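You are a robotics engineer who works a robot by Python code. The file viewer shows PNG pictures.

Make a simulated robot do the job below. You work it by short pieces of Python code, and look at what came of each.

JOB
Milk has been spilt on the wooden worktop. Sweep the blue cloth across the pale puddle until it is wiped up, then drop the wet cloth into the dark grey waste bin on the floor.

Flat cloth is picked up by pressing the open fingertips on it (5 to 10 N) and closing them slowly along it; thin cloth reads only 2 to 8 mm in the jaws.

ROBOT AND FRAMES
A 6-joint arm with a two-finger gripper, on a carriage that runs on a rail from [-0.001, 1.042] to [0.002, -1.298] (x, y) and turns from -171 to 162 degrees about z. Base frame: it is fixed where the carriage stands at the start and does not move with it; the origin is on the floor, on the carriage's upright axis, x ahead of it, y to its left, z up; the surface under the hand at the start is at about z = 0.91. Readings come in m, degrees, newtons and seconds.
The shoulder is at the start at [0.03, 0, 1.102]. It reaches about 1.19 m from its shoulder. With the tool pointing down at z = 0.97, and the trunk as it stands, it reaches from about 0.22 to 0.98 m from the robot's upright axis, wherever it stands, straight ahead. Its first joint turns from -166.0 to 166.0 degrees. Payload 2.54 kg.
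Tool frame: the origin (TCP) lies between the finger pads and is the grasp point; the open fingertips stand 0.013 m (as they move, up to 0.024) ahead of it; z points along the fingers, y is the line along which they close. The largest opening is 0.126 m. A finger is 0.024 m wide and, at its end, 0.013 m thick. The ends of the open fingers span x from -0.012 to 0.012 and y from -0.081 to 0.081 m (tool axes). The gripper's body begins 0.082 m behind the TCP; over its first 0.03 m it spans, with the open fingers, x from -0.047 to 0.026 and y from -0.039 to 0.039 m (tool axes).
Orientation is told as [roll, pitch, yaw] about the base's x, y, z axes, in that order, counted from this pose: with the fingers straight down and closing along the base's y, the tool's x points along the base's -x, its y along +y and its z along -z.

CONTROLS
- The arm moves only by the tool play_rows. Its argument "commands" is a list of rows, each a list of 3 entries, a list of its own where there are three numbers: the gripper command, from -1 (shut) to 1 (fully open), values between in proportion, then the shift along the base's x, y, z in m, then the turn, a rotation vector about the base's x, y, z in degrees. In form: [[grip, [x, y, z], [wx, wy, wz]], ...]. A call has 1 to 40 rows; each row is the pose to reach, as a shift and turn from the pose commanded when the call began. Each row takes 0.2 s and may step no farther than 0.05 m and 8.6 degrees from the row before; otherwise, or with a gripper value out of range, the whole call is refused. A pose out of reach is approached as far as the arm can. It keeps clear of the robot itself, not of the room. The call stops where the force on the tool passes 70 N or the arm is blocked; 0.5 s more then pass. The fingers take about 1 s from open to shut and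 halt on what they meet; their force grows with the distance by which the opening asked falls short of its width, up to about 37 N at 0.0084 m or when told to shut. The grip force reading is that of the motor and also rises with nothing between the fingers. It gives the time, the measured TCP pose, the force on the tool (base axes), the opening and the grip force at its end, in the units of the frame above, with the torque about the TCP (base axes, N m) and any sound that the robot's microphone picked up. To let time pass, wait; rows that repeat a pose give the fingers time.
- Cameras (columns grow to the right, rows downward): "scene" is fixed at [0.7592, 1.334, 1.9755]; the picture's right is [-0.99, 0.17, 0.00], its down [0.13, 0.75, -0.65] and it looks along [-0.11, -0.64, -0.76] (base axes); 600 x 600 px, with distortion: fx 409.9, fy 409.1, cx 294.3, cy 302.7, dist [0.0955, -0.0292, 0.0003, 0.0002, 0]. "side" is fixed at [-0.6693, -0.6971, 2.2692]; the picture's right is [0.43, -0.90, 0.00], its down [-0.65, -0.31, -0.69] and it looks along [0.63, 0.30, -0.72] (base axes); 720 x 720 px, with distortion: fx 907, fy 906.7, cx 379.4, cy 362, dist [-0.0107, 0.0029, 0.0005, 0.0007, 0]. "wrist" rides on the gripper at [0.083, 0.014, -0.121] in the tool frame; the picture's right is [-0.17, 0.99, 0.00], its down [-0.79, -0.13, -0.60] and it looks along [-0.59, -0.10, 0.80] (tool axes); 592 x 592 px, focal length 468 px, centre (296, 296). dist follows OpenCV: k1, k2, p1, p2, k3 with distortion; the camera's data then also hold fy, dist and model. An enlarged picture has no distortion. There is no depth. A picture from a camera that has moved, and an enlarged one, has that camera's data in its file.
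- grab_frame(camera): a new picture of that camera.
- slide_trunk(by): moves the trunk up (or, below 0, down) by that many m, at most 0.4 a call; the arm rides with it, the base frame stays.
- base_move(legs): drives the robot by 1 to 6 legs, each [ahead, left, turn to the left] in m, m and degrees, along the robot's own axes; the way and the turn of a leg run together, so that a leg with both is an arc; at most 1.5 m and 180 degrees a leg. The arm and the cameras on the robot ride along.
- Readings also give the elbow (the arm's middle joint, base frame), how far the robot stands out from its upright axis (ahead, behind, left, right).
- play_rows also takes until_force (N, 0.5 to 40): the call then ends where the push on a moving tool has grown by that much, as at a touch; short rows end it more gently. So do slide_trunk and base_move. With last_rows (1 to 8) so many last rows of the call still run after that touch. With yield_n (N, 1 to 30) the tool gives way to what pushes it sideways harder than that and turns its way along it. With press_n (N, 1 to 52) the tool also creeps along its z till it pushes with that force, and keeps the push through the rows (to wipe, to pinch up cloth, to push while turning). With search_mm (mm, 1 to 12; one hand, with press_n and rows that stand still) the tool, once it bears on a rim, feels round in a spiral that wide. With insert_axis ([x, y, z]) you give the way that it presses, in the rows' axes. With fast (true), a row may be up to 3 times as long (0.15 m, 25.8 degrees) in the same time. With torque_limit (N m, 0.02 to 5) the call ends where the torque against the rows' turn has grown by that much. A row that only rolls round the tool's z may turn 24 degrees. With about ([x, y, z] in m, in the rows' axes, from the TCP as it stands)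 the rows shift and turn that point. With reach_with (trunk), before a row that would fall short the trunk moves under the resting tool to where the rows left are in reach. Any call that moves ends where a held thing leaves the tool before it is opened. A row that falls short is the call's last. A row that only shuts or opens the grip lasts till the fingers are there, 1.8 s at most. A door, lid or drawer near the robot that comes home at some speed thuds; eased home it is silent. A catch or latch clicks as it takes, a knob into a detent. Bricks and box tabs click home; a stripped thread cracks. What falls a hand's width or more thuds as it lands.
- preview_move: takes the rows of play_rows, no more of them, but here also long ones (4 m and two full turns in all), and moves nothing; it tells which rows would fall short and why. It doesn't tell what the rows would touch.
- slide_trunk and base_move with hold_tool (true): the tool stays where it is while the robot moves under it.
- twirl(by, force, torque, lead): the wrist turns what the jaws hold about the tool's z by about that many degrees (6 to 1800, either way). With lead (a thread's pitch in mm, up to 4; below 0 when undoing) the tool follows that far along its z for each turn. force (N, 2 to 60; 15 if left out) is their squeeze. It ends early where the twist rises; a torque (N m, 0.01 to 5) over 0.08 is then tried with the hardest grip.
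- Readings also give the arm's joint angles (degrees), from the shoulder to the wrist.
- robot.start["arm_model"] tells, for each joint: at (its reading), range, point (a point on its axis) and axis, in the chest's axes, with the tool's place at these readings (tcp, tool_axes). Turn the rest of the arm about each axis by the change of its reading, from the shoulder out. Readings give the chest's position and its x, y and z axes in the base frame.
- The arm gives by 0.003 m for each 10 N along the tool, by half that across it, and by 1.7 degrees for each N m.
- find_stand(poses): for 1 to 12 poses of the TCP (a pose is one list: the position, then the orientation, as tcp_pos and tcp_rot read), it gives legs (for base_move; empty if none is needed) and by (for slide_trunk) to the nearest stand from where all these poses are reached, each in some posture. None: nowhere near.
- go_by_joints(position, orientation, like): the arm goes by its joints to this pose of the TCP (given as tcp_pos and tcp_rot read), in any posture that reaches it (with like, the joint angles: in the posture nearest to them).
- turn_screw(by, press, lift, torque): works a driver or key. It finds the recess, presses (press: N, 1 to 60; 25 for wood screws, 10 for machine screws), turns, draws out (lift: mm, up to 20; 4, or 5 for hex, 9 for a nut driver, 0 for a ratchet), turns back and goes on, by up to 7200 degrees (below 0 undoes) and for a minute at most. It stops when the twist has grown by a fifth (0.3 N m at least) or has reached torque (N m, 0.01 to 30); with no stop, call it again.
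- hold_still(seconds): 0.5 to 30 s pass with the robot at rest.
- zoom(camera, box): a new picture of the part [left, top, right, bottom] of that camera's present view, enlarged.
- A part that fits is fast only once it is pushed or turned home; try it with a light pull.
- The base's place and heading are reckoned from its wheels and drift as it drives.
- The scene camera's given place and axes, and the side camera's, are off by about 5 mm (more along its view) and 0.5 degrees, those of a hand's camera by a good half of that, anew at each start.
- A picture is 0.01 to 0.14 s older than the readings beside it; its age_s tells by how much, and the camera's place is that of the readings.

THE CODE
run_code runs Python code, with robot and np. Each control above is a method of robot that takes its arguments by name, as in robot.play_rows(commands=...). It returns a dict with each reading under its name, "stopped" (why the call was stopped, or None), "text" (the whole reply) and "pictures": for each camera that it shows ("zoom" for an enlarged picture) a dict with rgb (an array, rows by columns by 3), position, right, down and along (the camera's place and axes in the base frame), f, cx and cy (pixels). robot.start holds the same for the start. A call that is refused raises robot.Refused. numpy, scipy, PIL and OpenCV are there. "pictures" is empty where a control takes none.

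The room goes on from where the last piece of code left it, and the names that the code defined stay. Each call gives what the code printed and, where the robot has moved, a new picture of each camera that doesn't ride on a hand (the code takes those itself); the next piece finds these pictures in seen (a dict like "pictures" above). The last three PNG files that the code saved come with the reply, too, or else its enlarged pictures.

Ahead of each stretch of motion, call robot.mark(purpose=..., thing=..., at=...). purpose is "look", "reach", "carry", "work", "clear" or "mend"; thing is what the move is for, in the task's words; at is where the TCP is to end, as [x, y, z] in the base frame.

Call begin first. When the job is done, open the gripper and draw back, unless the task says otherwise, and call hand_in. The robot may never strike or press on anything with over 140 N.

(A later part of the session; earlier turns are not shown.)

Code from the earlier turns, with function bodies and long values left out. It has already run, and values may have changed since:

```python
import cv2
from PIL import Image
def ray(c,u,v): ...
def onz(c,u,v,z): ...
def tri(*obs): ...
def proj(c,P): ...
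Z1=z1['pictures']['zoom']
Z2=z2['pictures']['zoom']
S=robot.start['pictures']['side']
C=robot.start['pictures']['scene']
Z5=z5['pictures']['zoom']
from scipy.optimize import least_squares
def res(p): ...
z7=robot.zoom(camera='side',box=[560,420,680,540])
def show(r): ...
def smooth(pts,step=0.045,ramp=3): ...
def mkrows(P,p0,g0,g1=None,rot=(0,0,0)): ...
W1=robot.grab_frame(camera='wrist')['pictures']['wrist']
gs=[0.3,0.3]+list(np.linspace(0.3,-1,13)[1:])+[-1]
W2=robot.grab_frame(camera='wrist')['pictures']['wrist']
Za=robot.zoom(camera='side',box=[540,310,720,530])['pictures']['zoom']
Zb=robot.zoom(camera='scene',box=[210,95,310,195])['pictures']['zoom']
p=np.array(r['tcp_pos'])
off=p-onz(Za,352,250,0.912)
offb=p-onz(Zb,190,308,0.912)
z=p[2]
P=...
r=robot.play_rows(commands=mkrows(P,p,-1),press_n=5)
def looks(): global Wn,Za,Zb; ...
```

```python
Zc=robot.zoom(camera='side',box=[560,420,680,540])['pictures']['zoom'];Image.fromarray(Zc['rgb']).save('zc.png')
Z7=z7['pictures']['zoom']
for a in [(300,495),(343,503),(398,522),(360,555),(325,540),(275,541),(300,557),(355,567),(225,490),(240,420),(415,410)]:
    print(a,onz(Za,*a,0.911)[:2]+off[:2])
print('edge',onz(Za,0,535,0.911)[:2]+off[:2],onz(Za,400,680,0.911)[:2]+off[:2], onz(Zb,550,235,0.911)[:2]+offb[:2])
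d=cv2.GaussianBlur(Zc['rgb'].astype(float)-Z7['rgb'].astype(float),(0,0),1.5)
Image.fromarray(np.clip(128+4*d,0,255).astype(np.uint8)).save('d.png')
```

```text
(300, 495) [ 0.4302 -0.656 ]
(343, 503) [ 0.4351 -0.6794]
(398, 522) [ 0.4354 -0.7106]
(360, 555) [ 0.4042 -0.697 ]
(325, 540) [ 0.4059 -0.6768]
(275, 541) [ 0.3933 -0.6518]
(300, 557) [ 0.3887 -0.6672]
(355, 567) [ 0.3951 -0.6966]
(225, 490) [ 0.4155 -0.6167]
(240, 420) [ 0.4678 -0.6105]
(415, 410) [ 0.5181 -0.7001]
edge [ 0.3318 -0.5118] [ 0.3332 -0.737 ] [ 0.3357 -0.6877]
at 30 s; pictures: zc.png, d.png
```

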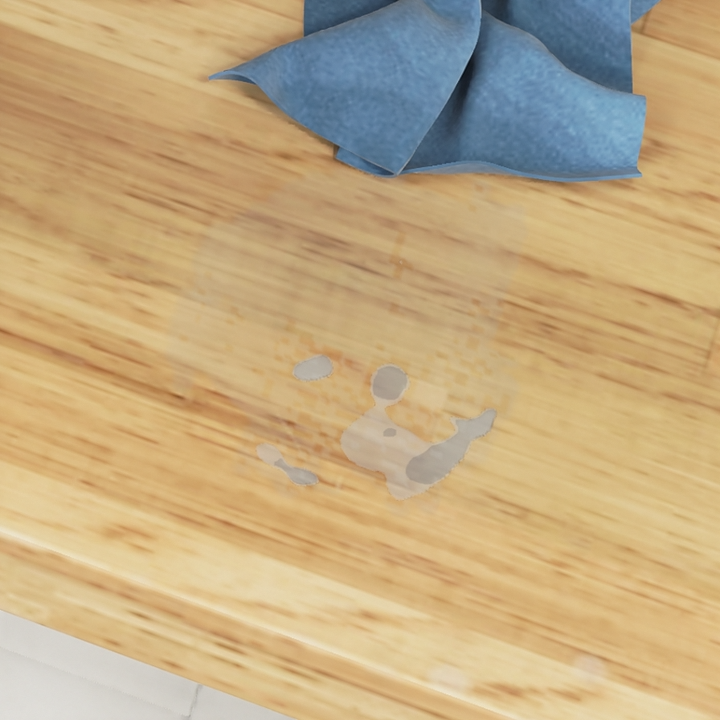

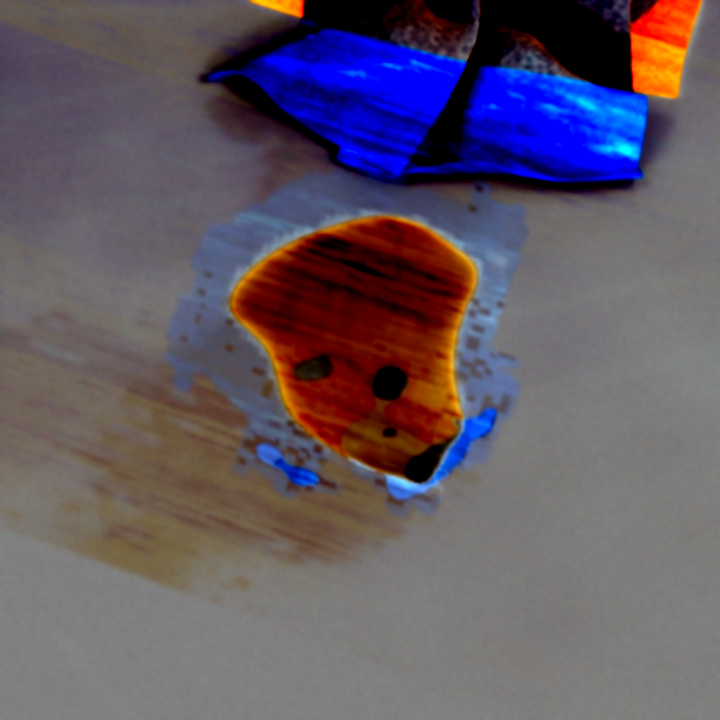

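```python
p=np.array(r['tcp_pos']);z=p[2]
def timed(pts,n,wfun):
    D=smooth(pts,step=0.0005,ramp=0);D=np.vstack([pts[0],D])
    t=np.r_[0,np.cumsum(np.linalg.norm(np.diff(D,axis=0),axis=1)*wfun(D[1:]))]
    w=np.array([min(1,(i+1)/3,(n-i)/3) for i in range(n)]);s=np.cumsum(w)/w.sum()*t[-1]
    return np.array([np.interp(s,t,D[:,k]) for k in range(3)]).T
P=timed([p,[0.52,-0.668,z],[0.45,-0.698,z],[0.395,-0.703,z],[0.372,-0.68,z],[0.39,-0.655,z],[0.45,-0.652,z],[0.61,-0.64,z]],40,lambda D:np.interp(D[:,0],[0.44,0.52],[2,1]))
print(np.linalg.norm(np.diff(P,axis=0),axis=1))
robot.mark(purpose='work',thing='pale puddle of milk',at=[0.61,-0.64,float(z)])
r=robot.play_rows(commands=mkrows(P,p,-1),press_n=5);show(r)
looks()
Zc=robot.zoom(camera='side',box=[560,420,680,540])['pictures']['zoom'];Image.fromarray(Zc['rgb']).save('zc.png')
```

```text
[0.0133 0.0199 0.0199 0.0199 0.0196 0.0168 0.0146 0.0132 0.012  0.0111
 0.0104 0.01   0.0099 0.0099 0.0099 0.0099 0.0099 0.0099 0.0099 0.0098
 0.0099 0.0099 0.0098 0.0099 0.0099 0.0099 0.0099 0.0101 0.0107 0.0116
 0.0127 0.0142 0.0165 0.0194 0.0199 0.0199 0.0199 0.0133 0.0066]
time_s: 38.1
tcp_pos: [0.6101, -0.6414, 0.9343]
tcp_rot: [0.0, 0.2, 0.0]
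wrist_force: [-0.5, 0.1, 4.9]
ft_torque: [-0.01, 0.04, 0.0]
finger_gap: 0.0024
gripper_force: 34.8
joint angles: [47.8, 59.4, 0.0, 112.9, -0.1, 90.1, -47.8]
elbow: [0.286, -0.2852, 1.3287]
joints allow a turn about the tool's z of: [220.0, -120.0]
trunk travel left (down, up): [-0.323, 0.167]
robot x, y, heading: [0.0007, 0.0008, 0.2]
stands out: [0.664, 0.238, 1.272, 1.528]
chest position: [-0.0011, 0.0007, 1.1025]
chest axes: [[1.0, 0.0, 0.0003], [0.0, 1.0, -0.0002], [-0.0003, 0.0002, 1.0]]
at 38 s; pictures: scene, side, za.png, zb.png, zc.png
```

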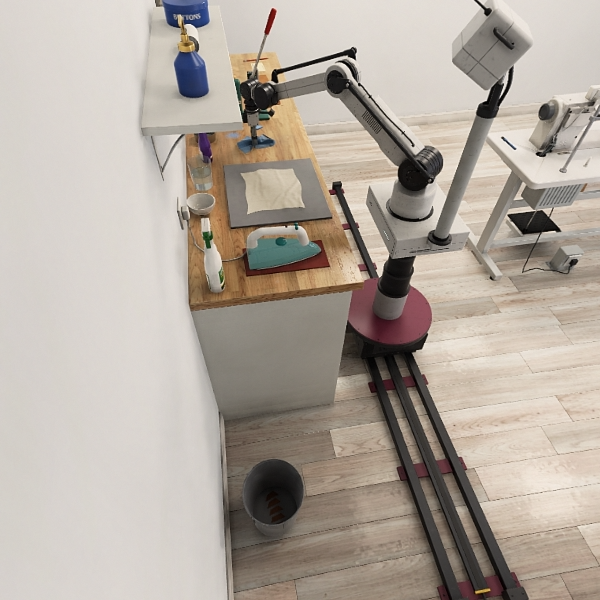

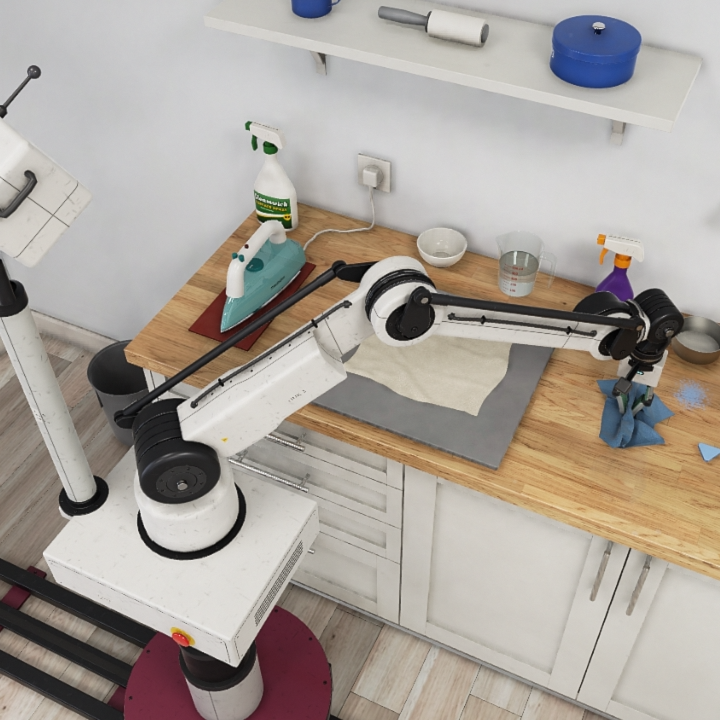

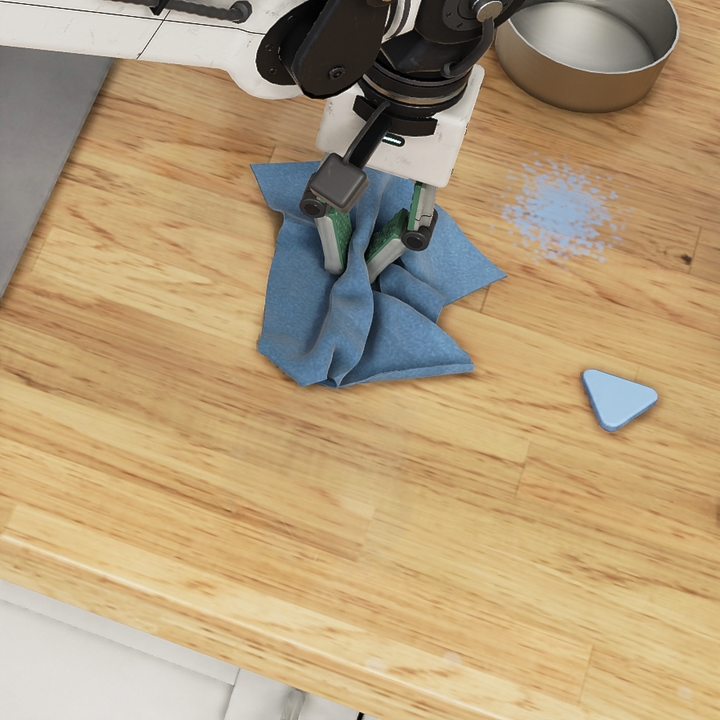

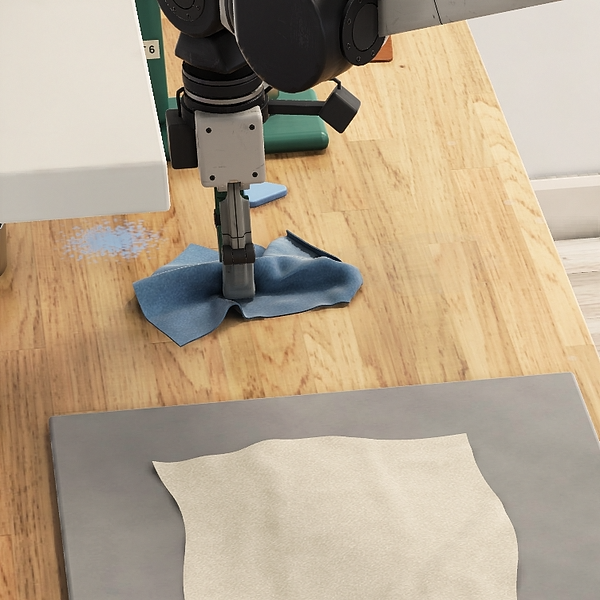

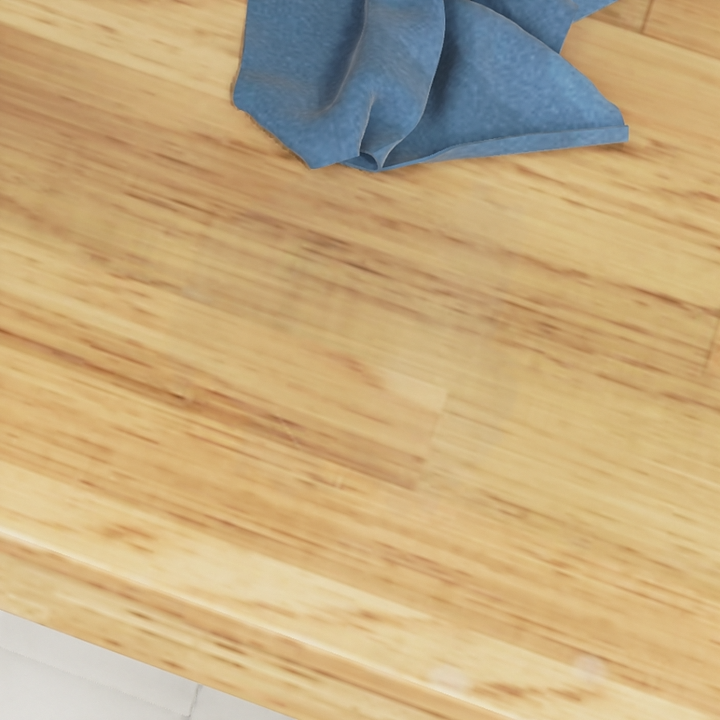

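```python
acc=np.mean([robot.zoom(camera='side',box=[560,420,680,540])['pictures']['zoom']['rgb'].astype(float) for i in range(2)],axis=0)
d=cv2.GaussianBlur(acc-Z7['rgb'].astype(float),(0,0),1.5)
Image.fromarray(np.clip(128+6*d,0,255).astype(np.uint8)).save('d.png')
Z8=robot.zoom(camera='side',box=[70,325,190,445])['pictures']['zoom'];Image.fromarray(Z8['rgb']).save('z8.png')
Z9=robot.zoom(camera='scene',box=[225,448,325,548])['pictures']['zoom'];Image.fromarray(np.clip(255*(Z9['rgb']/255.)**0.6,0,255).astype(np.uint8)).save('z9.png')
```

```text
at 38 s; pictures: d.png, z8.png, z9.png
```

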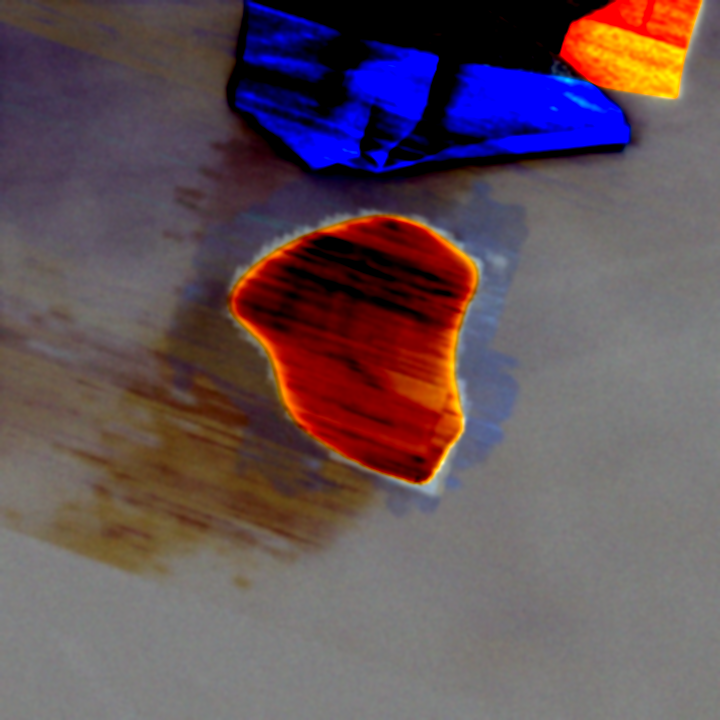

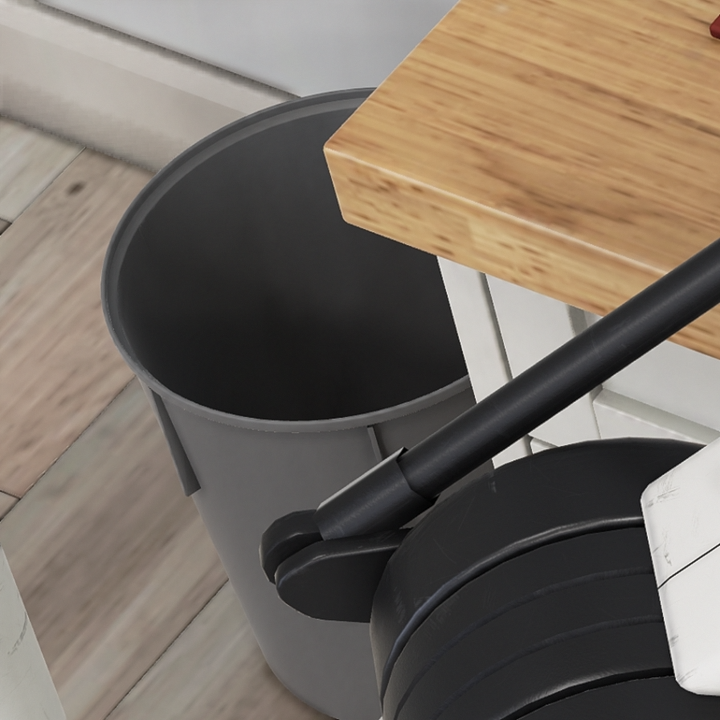

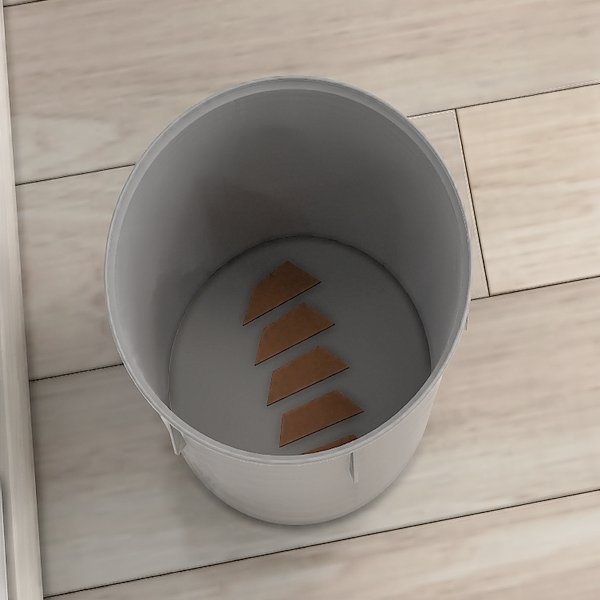

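```python
Zc2=Zc
p=np.array(r['tcp_pos']);z=p[2]
P=timed([p,[0.52,-0.672,z],[0.46,-0.697,z],[0.405,-0.70,z],[0.382,-0.672,z],[0.405,-0.642,z],[0.47,-0.637,z],[0.55,-0.635,z]],36,lambda D:np.interp(D[:,0],[0.50,0.56],[1.5,1]))
robot.mark(purpose='work',thing='pale puddle of milk',at=[0.55,-0.635,float(z)])
r=robot.play_rows(commands=mkrows(P,p,-1),press_n=6);show(r)
looks()
Zc=robot.zoom(camera='side',box=[560,420,680,540])['pictures']['zoom'];Image.fromarray(Zc['rgb']).save('zc.png')
d=cv2.GaussianBlur(Zc['rgb'].astype(float)-Z7['rgb'].astype(float),(0,0),1.5)
Image.fromarray(np.clip(128+6*d,0,255).astype(np.uint8)).save('d.png')
rim8=[(370,88),(300,97),(230,125),(160,170),(115,235),(101,295),(115,350),(160,395),(230,424),(300,432),(380,422),(465,390)]
rim9=[(285,76),(220,92),(160,135),(120,200),(105,275),(120,350),(165,418),(225,453),(285,463),(350,450),(410,410),(455,345),(471,265),(455,185),(410,118),(350,85)]
def res(p):
    return [np.hypot(*(onz(c,*a,p[2])[:2]-p[:2]))-p[3] for c,pts in((Z8,rim8),(Z9,rim9)) for a in pts]
s=least_squares(res,[0.7,0.7,0.3,0.12]);print(s.x,np.round(s.fun,4))
def fit(c,pts,z):
    return least_squares(lambda p:[np.hypot(*(onz(c,*a,z)[:2]-p[:2]))-p[2] for a in pts],[0.75,0.83,0.12]).x
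for zz in (0.24,0.27,0.30):print(zz,fit(Z8,rim8,zz),fit(Z9,rim9,zz))
print('bottom',fit(Z9,[(300,236),(230,260),(182,320),(168,380),(370,256),(415,310),(431,365)],0.005))
```

```text
time_s: 45.8
tcp_pos: [0.5499, -0.6335, 0.933]
tcp_rot: [0.0, 0.2, 0.0]
wrist_force: [-2.4, 0.3, 5.6]
ft_torque: [0.02, 0.03, 0.03]
finger_gap: 0.0024
gripper_force: 35.3
joint angles: [50.6, 53.5, 0.0, 118.9, -0.1, 90.1, -50.6]
elbow: [0.257, -0.2825, 1.368]
joints allow a turn about the tool's z of: [220.0, -120.0]
trunk travel left (down, up): [-0.323, 0.167]
robot x, y, heading: [0.0007, 0.0008, 0.2]
stands out: [0.603, 0.237, 1.272, 1.528]
chest position: [-0.0011, 0.0007, 1.1025]
chest axes: [[1.0, 0.0, 0.0003], [0.0, 1.0, -0.0002], [-0.0003, 0.0002, 1.0]]
[0.7531 0.8295 0.2392 0.1235] [-0.0033  0.0003  0.0013  0.0053  0.0051  0.0065  0.0074  0.0061  0.0045
  0.0031  0.001  -0.0013 -0.0005  0.001   0.002   0.0016  0.0016  0.0002
 -0.0003 -0.0025 -0.0037 -0.0048 -0.0061 -0.0065 -0.007  -0.0061 -0.0026
 -0.0021]
0.24 [0.747  0.8332 0.1233] [0.7568 0.8275 0.1211]
0.27 [0.7261 0.8106 0.1215] [0.7569 0.8362 0.119 ]
0.3 [0.7051 0.788  0.1197] [0.7569 0.845  0.1169]
bottom [0.7595 0.8382 0.0957]
at 46 s; pictures: scene, side, zb.png, zc.png, d.png
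```

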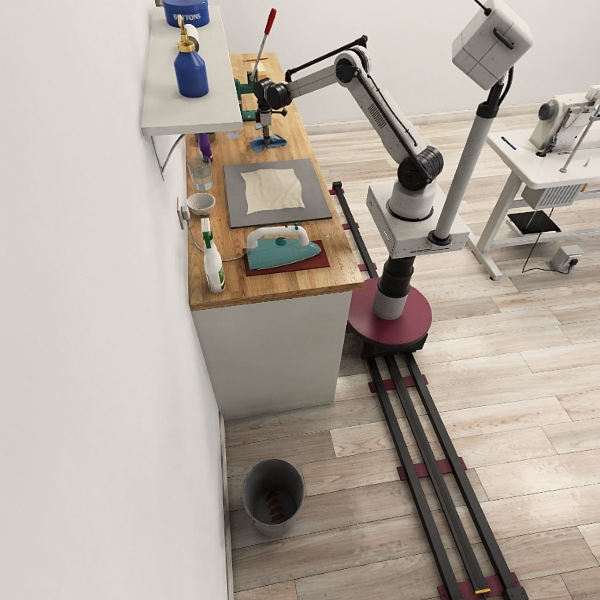

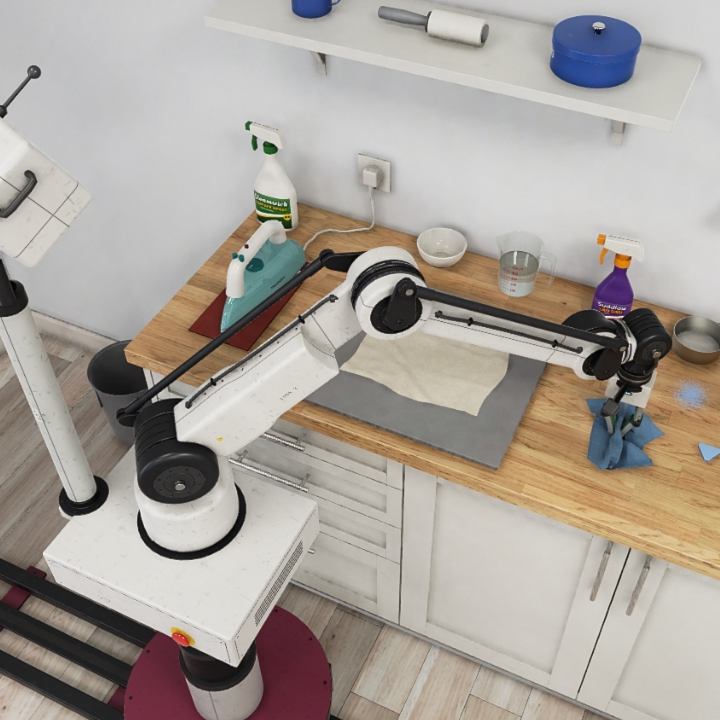

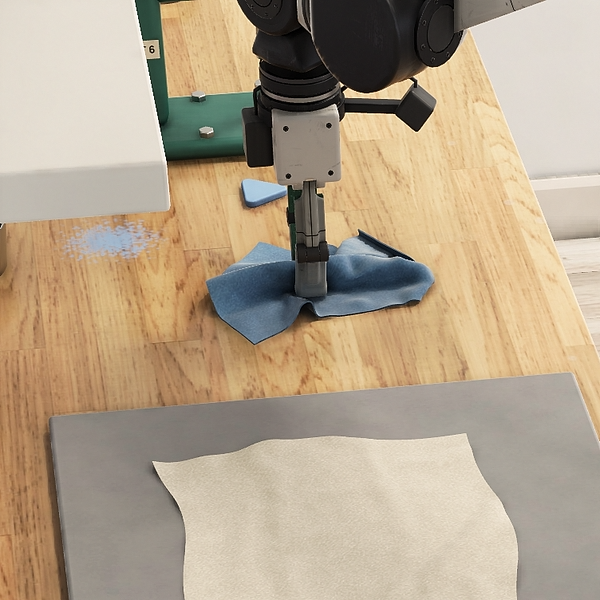

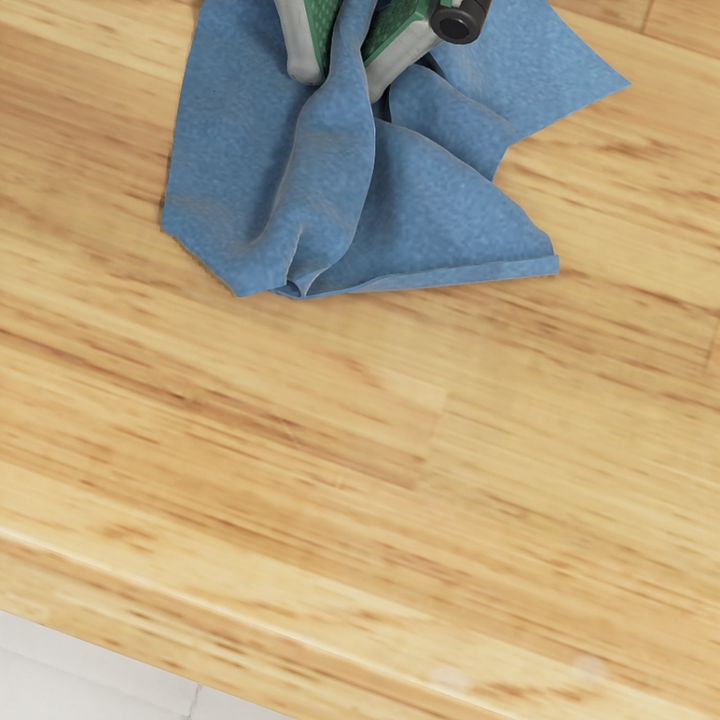

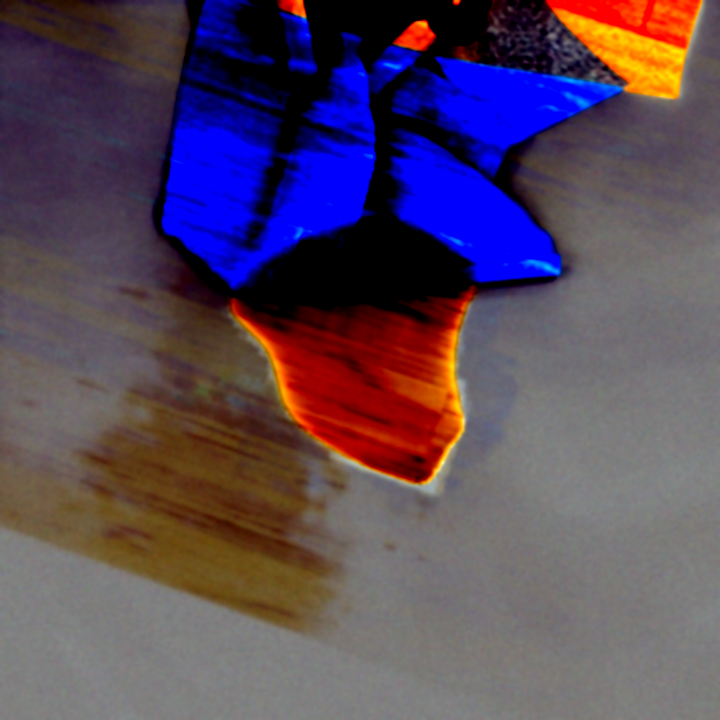

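```python
p=np.array(r['tcp_pos'])
P=smooth([p,[0.545,-0.63,1.02],[0.49,-0.59,1.15],[0.41,-0.52,1.24]],step=0.035,ramp=3)
rows=mkrows(P,p,-1);print(robot.preview_move(commands=rows)['text'])
robot.mark(purpose='carry',thing='wet blue cloth',at=[0.755,0.835,0.40])
r=robot.play_rows(commands=rows);show(r)
Wn=robot.grab_frame(camera='wrist')['pictures']['wrist'];Image.fromarray(Wn['rgb']).save('w2.png')
Za=robot.zoom(camera='side',box=[480,310,720,550])['pictures']['zoom'];Image.fromarray(Za['rgb']).save('za.png')
Zb=robot.zoom(camera='scene',box=[215,70,335,190])['pictures']['zoom'];Image.fromarray(Zb['rgb']).save('zb.png')
```

```text
every row is in reach
time_s: 49.1
tcp_pos: [0.4095, -0.5204, 1.2371]
tcp_rot: [0.0, 0.1, 0.0]
wrist_force: [0.5, 0.7, -0.6]
ft_torque: [-0.01, 0.01, -0.02]
finger_gap: 0.0024
gripper_force: 35.1
joint angles: [53.8, 17.5, 0.0, 97.7, 0.0, 90.0, -53.8]
elbow: [0.1099, -0.1084, 1.528]
joints allow a turn about the tool's z of: [220.0, -110.0]
trunk travel left (down, up): [-0.323, 0.167]
robot x, y, heading: [0.0007, 0.0008, 0.2]
stands out: [0.463, 0.237, 1.272, 1.528]
chest position: [-0.0009, 0.0005, 1.1025]
chest axes: [[1.0, 0.0, 0.0001], [0.0, 1.0, 0.0], [-0.0001, 0.0, 1.0]]
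at 49 s; pictures: scene, side, w2.png, za.png, zb.png
```

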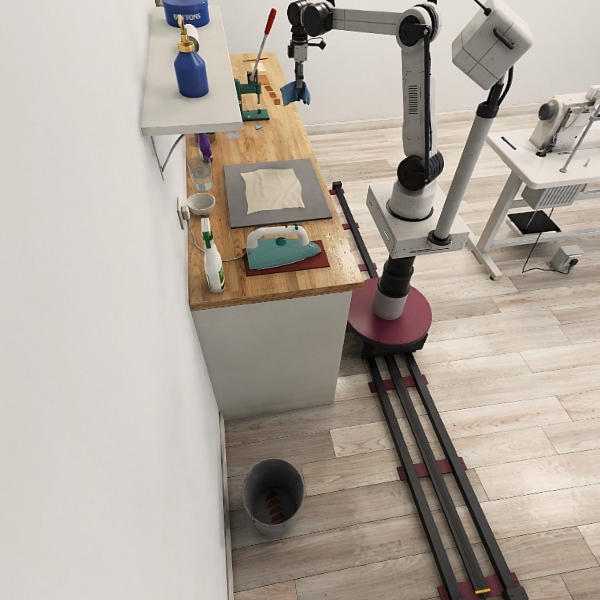

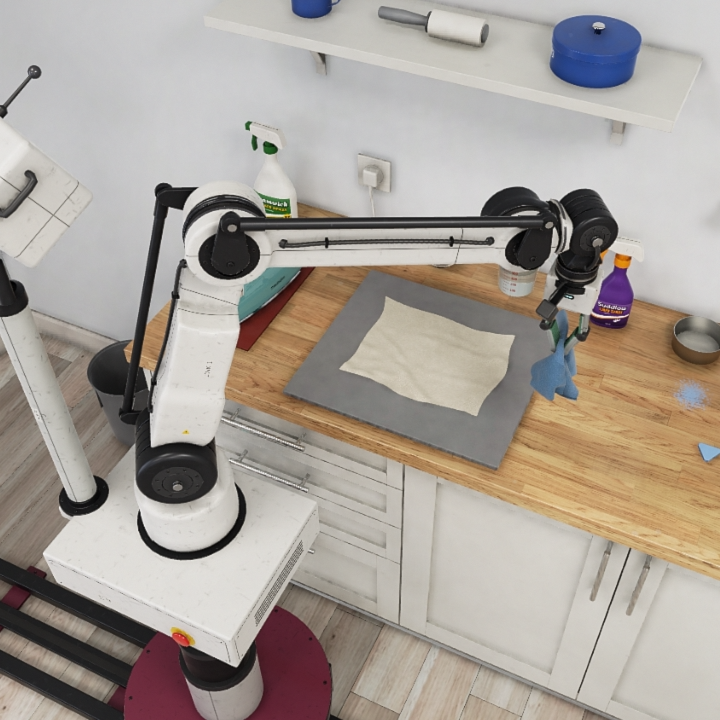

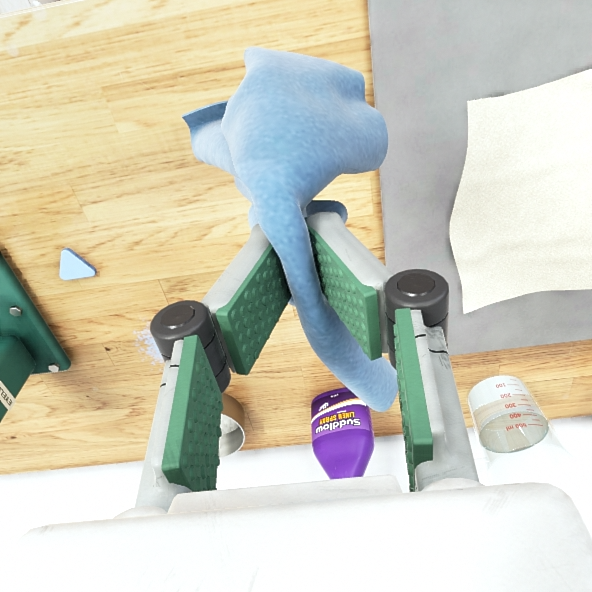

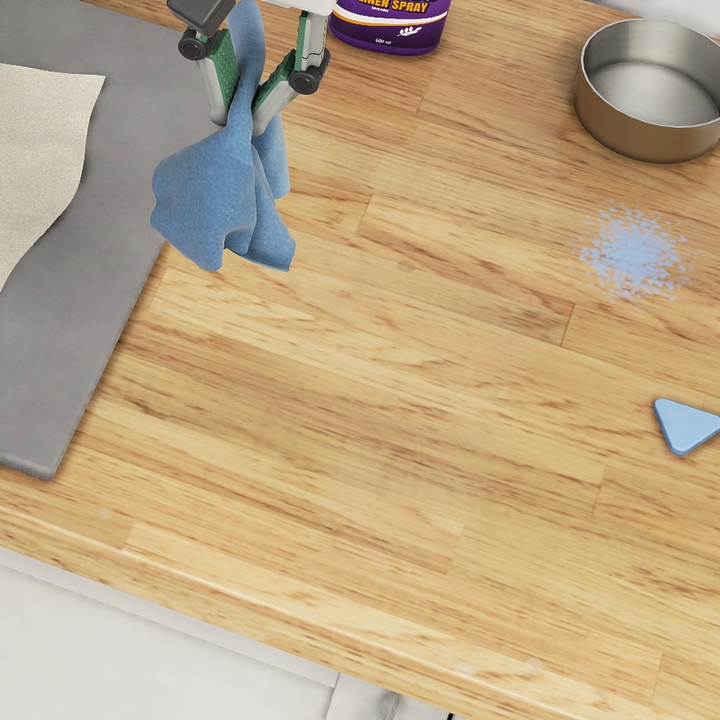

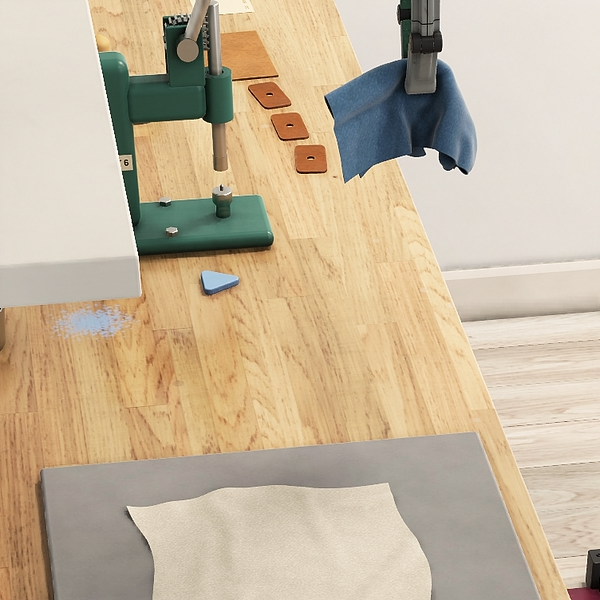

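```python
robot.mark(purpose='carry',thing='wet blue cloth',at=[0.738,0.835,0.37])
r=robot.base_move(legs=[[0,0.92,0]]);show(r)
Wn=robot.grab_frame(camera='wrist')['pictures']['wrist'];Image.fromarray(Wn['rgb']).save('w2.png')
p=np.array(r['tcp_pos'])
P=smooth([p,[0.50,0.60,1.19],[0.66,0.79,0.97],[0.738,0.835,0.68]],step=0.045,ramp=3)
rows=mkrows(P,p,-1);print(len(rows),robot.preview_move(commands=rows)['text'])
print(robot.find_stand(poses=[[0.738,0.835,0.37,0,0,0]])['text'])
```

```text
time_s: 54.2
tcp_pos: [0.3999, 0.3704, 1.2386]
tcp_rot: [0.0, -0.1, -1.0]
wrist_force: [0.6, 0.4, 0.1]
ft_torque: [0.0, 0.0, -0.04]
finger_gap: 0.0024
gripper_force: 35.8
joint angles: [53.8, 17.6, 0.0, 97.7, 0.0, 90.0, -53.8]
elbow: [0.1066, 0.7884, 1.5284]
trunk travel left (down, up): [-0.323, 0.167]
robot x, y, heading: [-0.0023, 0.8968, -0.8]
stands out: [0.463, 0.238, 0.378, 2.427]
chest position: [-0.0019, 0.8981, 1.1024]
chest axes: [[0.9998, -0.018, 0.0], [0.018, 0.9998, -0.0001], [0.0, 0.0001, 1.0]]
24 every row is in reach
legs: []
by: -0.2
at 55 s; pictures: scene, side, w2.png
```

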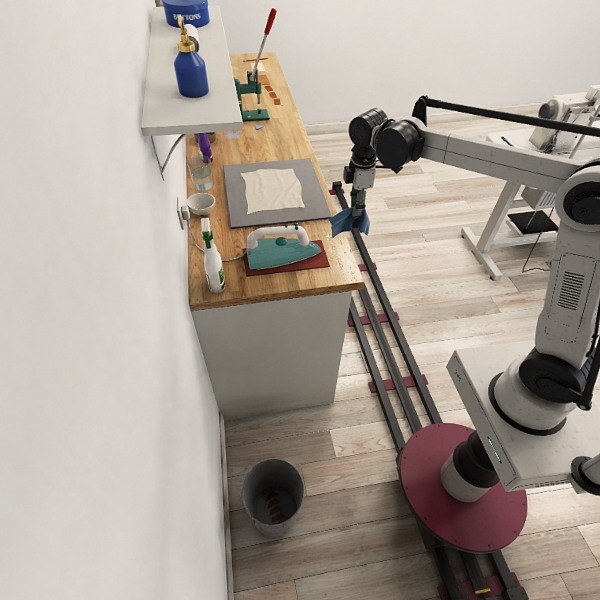

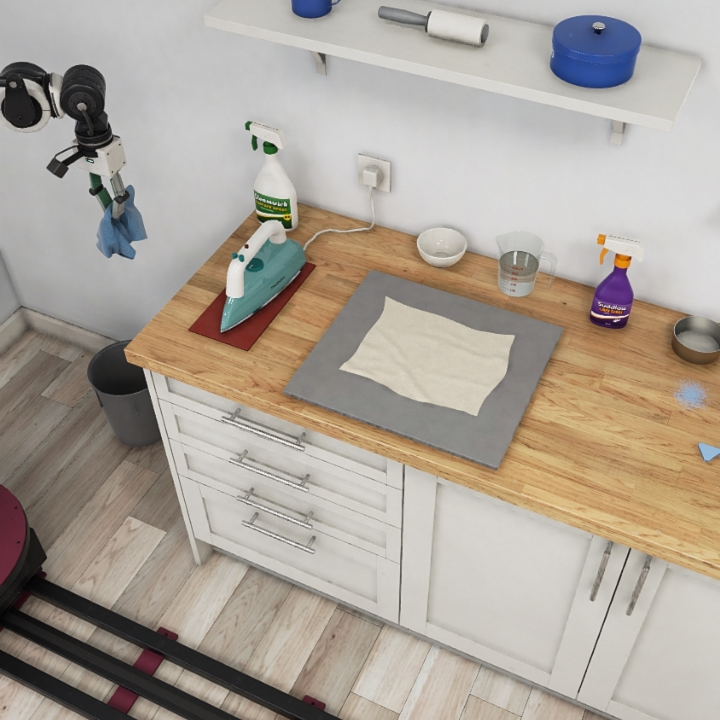

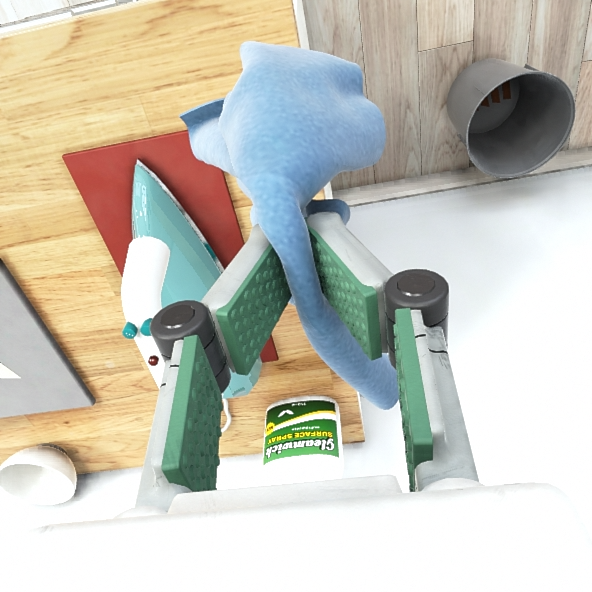

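```python
Zw=robot.zoom(camera='wrist',box=[435,45,585,195])['pictures']['zoom'];Image.fromarray(Zw['rgb']).save('zw.png')
rimw=[(467,140),(474,112),(495,87),(530,72),(560,79),(575,105),(567,138),(545,163),(510,177),(480,168)]
for zz in (0.22,0.24,0.27):print(zz,fit(Wn,rimw,zz))
print(onz(Wn,365,441,0.911),onz(Z5,186,555,0.911),onz(S,299,202,0.911))
print(onz(Wn,62,154,0.915),onz(S,248,351,0.915))
print(proj(S,p-[0,0,0.02]),proj(C,p-[0,0,0.02]))
for zz in (0.6,0.5,0.45,0.40,0.37):
    print(zz,robot.preview_move(commands=[[-1,list(np.array([0.738,0.835,zz])-p),[0,0,0]]])['text'])
```

```text
0.22 [0.7553 0.8521 0.1237]
0.24 [0.7476 0.8439 0.1215]
0.27 [0.736  0.8317 0.1182]
[0.9389 0.38   0.911 ] [0.9538 0.3999 0.911 ] [0.9333 0.282  0.911 ]
[0.432  0.1368 0.915 ] [0.4228 0.1231 0.915 ]
[114.76   208.8402] [358.0333 208.5768]
0.6 every row is in reach
0.5 would fall short: row 1 (row 1: joint 2 at its end (1 is at the shoulder); short by 0.04 m and 0.0 degrees; the last pose is in reach with the trunk moved by -0.05 m; with reach_with the robot looks for a place from which the rows are in reach)
0.45 would fall short: row 1 (row 1: joint 2 at its end (1 is at the shoulder); short by 0.094 m and 0.0 degrees; the last pose is in reach with the trunk moved by -0.1 m; with reach_with the robot looks for a place from which the rows are in reach)
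0.4 would fall short: row 1 (row 1: joint 2 at its end (1 is at the shoulder); short by 0.148 m and 0.0 degrees; the last pose is in reach with the trunk moved by -0.15 m; with reach_with the robot looks for a place from which the rows are in reach)
0.37 would fall short: row 1 (row 1: joint 2 at its end (1 is at the shoulder); short by 0.179 m and 0.0 degrees; the last pose is in reach with the trunk moved by -0.2 m; with reach_with the robot looks for a place from which the rows are in reach)
at 56 s; pictures: scene, side, zw.png
```

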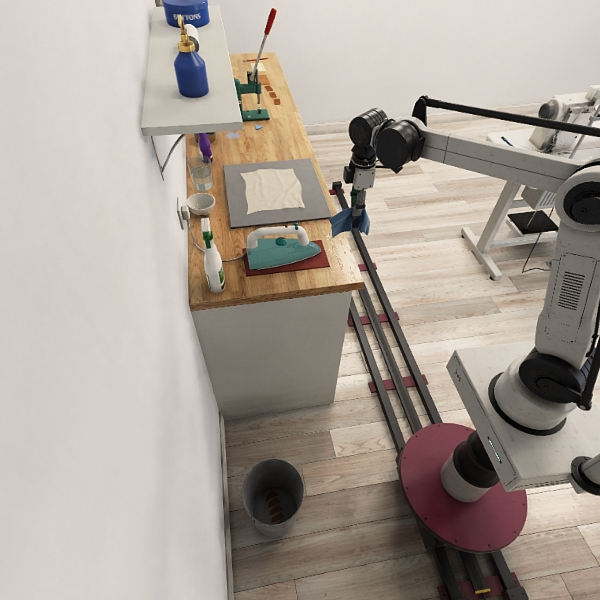

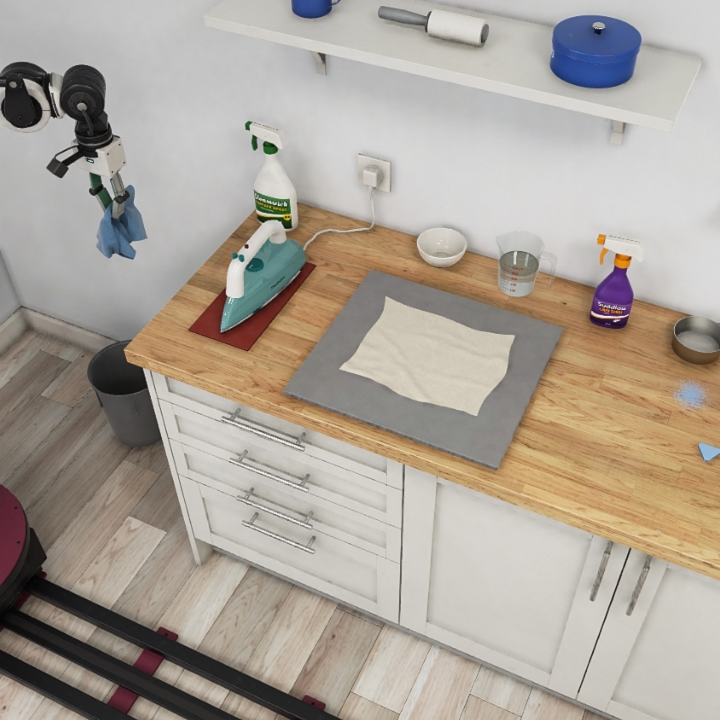

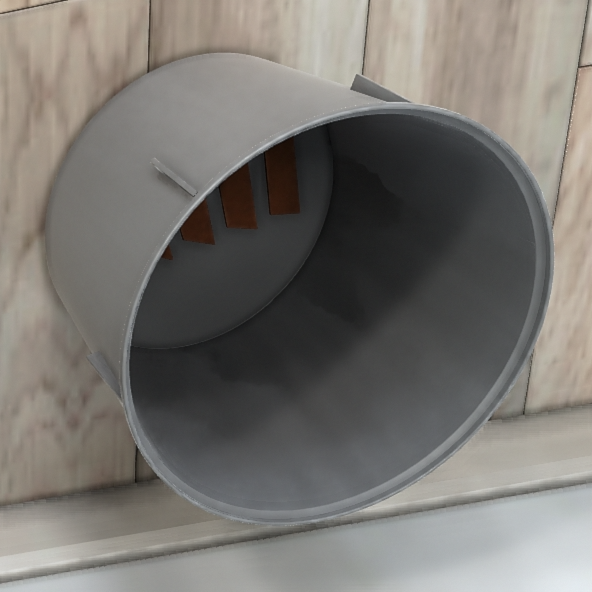

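```python
P=smooth([p,[0.50,0.60,1.18],[0.66,0.795,0.94],[0.728,0.84,0.61]],step=0.045,ramp=3)
rows=mkrows(P,p,-1);print(len(rows),robot.preview_move(commands=rows)['text'])
robot.mark(purpose='carry',thing='wet blue cloth',at=[0.728,0.84,0.33])
r=robot.play_rows(commands=rows);show(r)
Ww=Wn
Wn=robot.grab_frame(camera='wrist')['pictures']['wrist'];Image.fromarray(Wn['rgb']).save('w2.png')
Za=robot.zoom(camera='side',box=[10,240,220,450])['pictures']['zoom'];Image.fromarray(Za['rgb']).save('za.png')
Zb=robot.zoom(camera='scene',box=[200,390,360,550])['pictures']['zoom'];Image.fromarray(Zb['rgb']).save('zb.png')
```

```text
25 every row is in reach
time_s: 61.1
tcp_pos: [0.7294, 0.8388, 0.6104]
tcp_rot: [0.0, -0.1, -1.0]
wrist_force: [-0.8, 0.1, -0.3]
ft_torque: [0.0, 0.01, -0.01]
finger_gap: 0.0024
gripper_force: 35.2
joint angles: [3.7, 74.5, 0.0, 155.5, 0.0, 90.0, -3.7]
elbow: [0.4576, 0.8602, 1.2218]
joints allow a turn about the tool's z of: [170.0, -160.0]
trunk travel left (down, up): [-0.323, 0.167]
robot x, y, heading: [-0.0023, 0.8971, -0.8]
stands out: [0.778, 0.238, 0.378, 2.427]
chest position: [-0.0018, 0.8983, 1.1024]
chest axes: [[0.9998, -0.018, -0.0001], [0.018, 0.9998, 0.0], [0.0001, 0.0, 1.0]]
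at 62 s; pictures: scene, side, w2.png, za.png, zb.png
```

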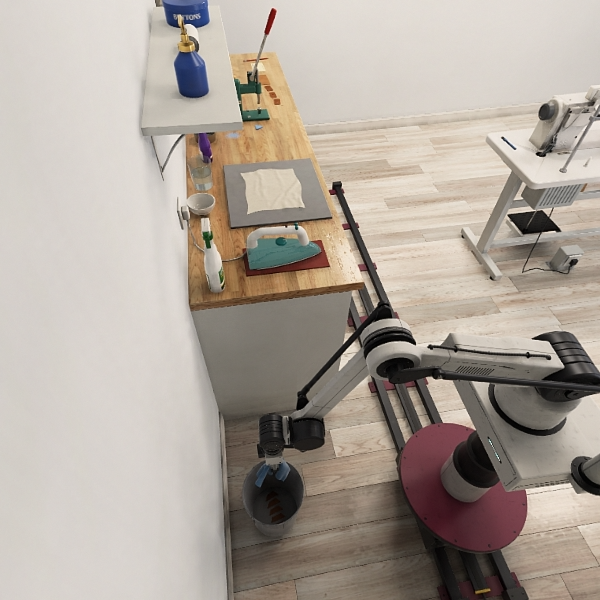

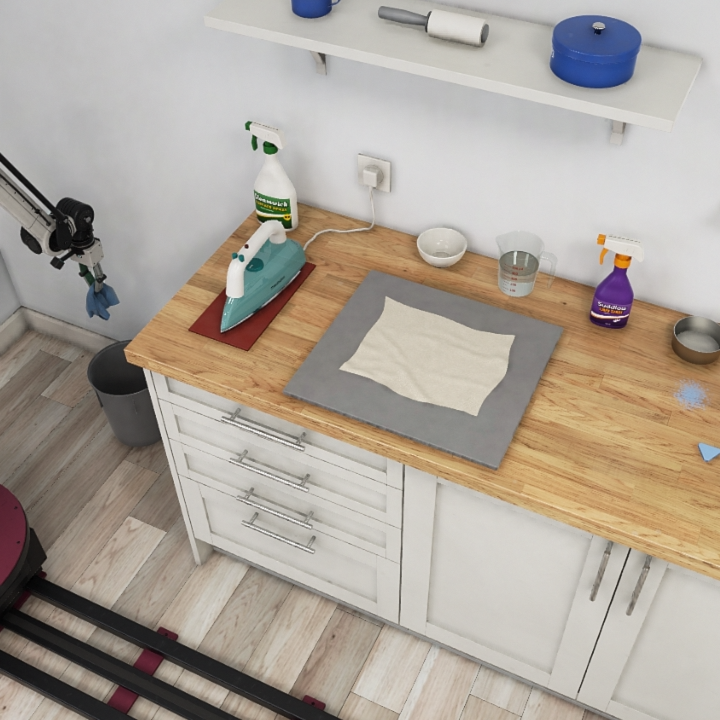

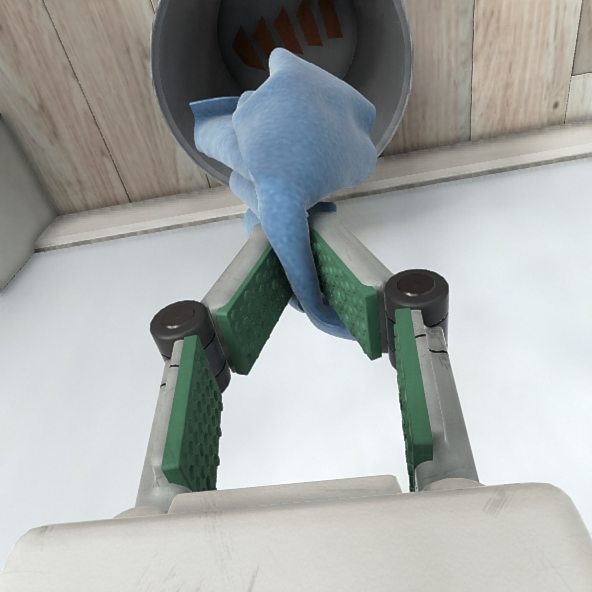

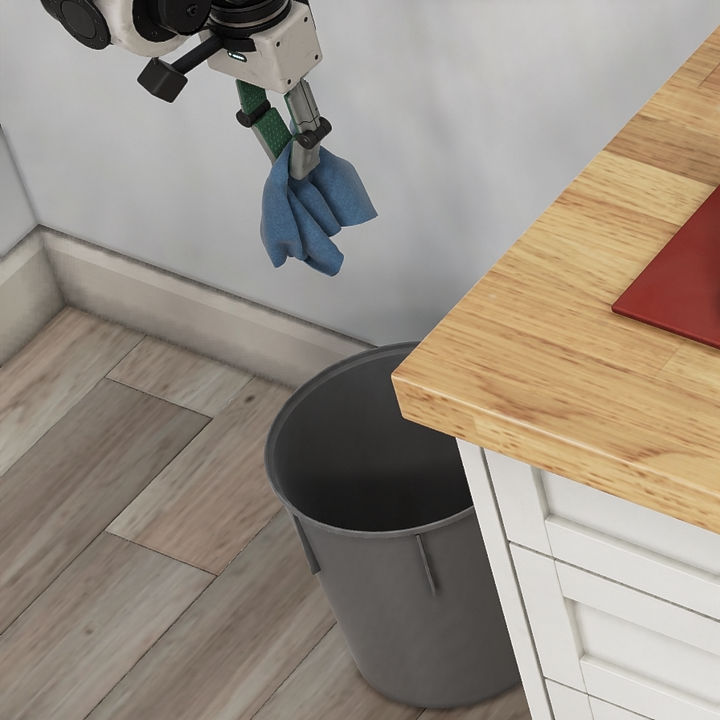

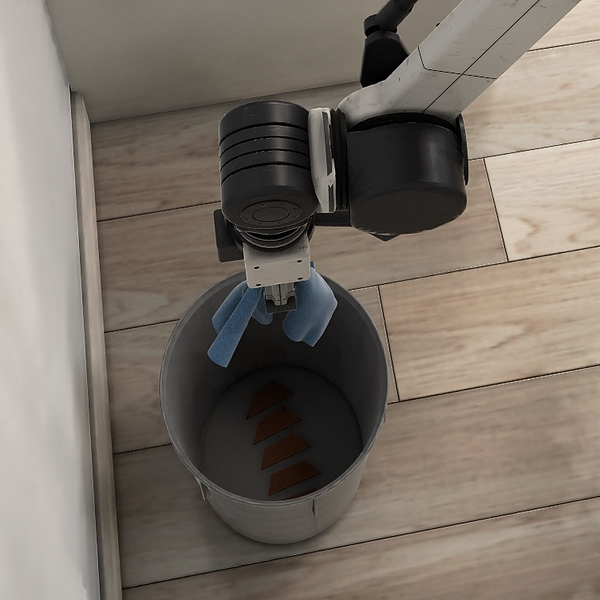

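```python
rimn=[(158,3),(151,50),(156,100),(178,145),(215,178),(380,155),(402,118),(413,65),(405,10)]
def res(q):
    return [np.hypot(*(onz(c,*a,q[2])[:2]-q[:2]))-q[3] for c,pts in((Ww,rimw),(Wn,rimn)) for a in pts]
s=least_squares(res,[0.7,0.8,0.25,0.12]);print(s.x,np.round(s.fun,4))
p=np.array(r['tcp_pos'])
if np.hypot(s.x[0]-0.015-p[0],s.x[1]-p[1])<0.02:
    r=robot.slide_trunk(by=-0.30);show(r)
Wm=robot.grab_frame(camera='wrist')['pictures']['wrist'];Image.fromarray(Wm['rgb']).save('w2.png')
Za=robot.zoom(camera='side',box=[30,280,200,450])['pictures']['zoom'];Image.fromarray(Za['rgb']).save('za.png')
Zb=robot.zoom(camera='scene',box=[200,390,360,550])['pictures']['zoom'];Image.fromarray(Zb['rgb']).save('zb.png')
```

```text
[0.7326 0.8258 0.2823 0.1165] [-0.0001  0.0006  0.0009  0.0014  0.0016  0.0023  0.0004 -0.0006 -0.0007
 -0.0015 -0.0025 -0.0024  0.0006  0.0024  0.0014  0.0018  0.0002 -0.002
 -0.0036]
time_s: 65.8
tcp_pos: [0.7284, 0.838, 0.3122]
tcp_rot: [0.0, -0.1, -1.0]
wrist_force: [-0.1, -0.5, 0.5]
ft_torque: [-0.01, -0.02, 0.02]
finger_gap: 0.0024
gripper_force: 35.4
joint angles: [3.7, 74.4, 0.0, 155.4, 0.0, 90.0, -3.7]
elbow: [0.458, 0.8605, 0.9218]
trunk travel left (down, up): [-0.023, 0.467]
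robot x, y, heading: [-0.0023, 0.897, -0.8]
stands out: [0.778, 0.238, 0.378, 2.427]
chest position: [-0.0024, 0.8969, 0.8034]
chest axes: [[0.9998, -0.018, 0.0], [0.018, 0.9998, 0.0], [0.0, 0.0, 1.0]]
at 66 s; pictures: scene, side, w2.png, za.png, zb.png
```

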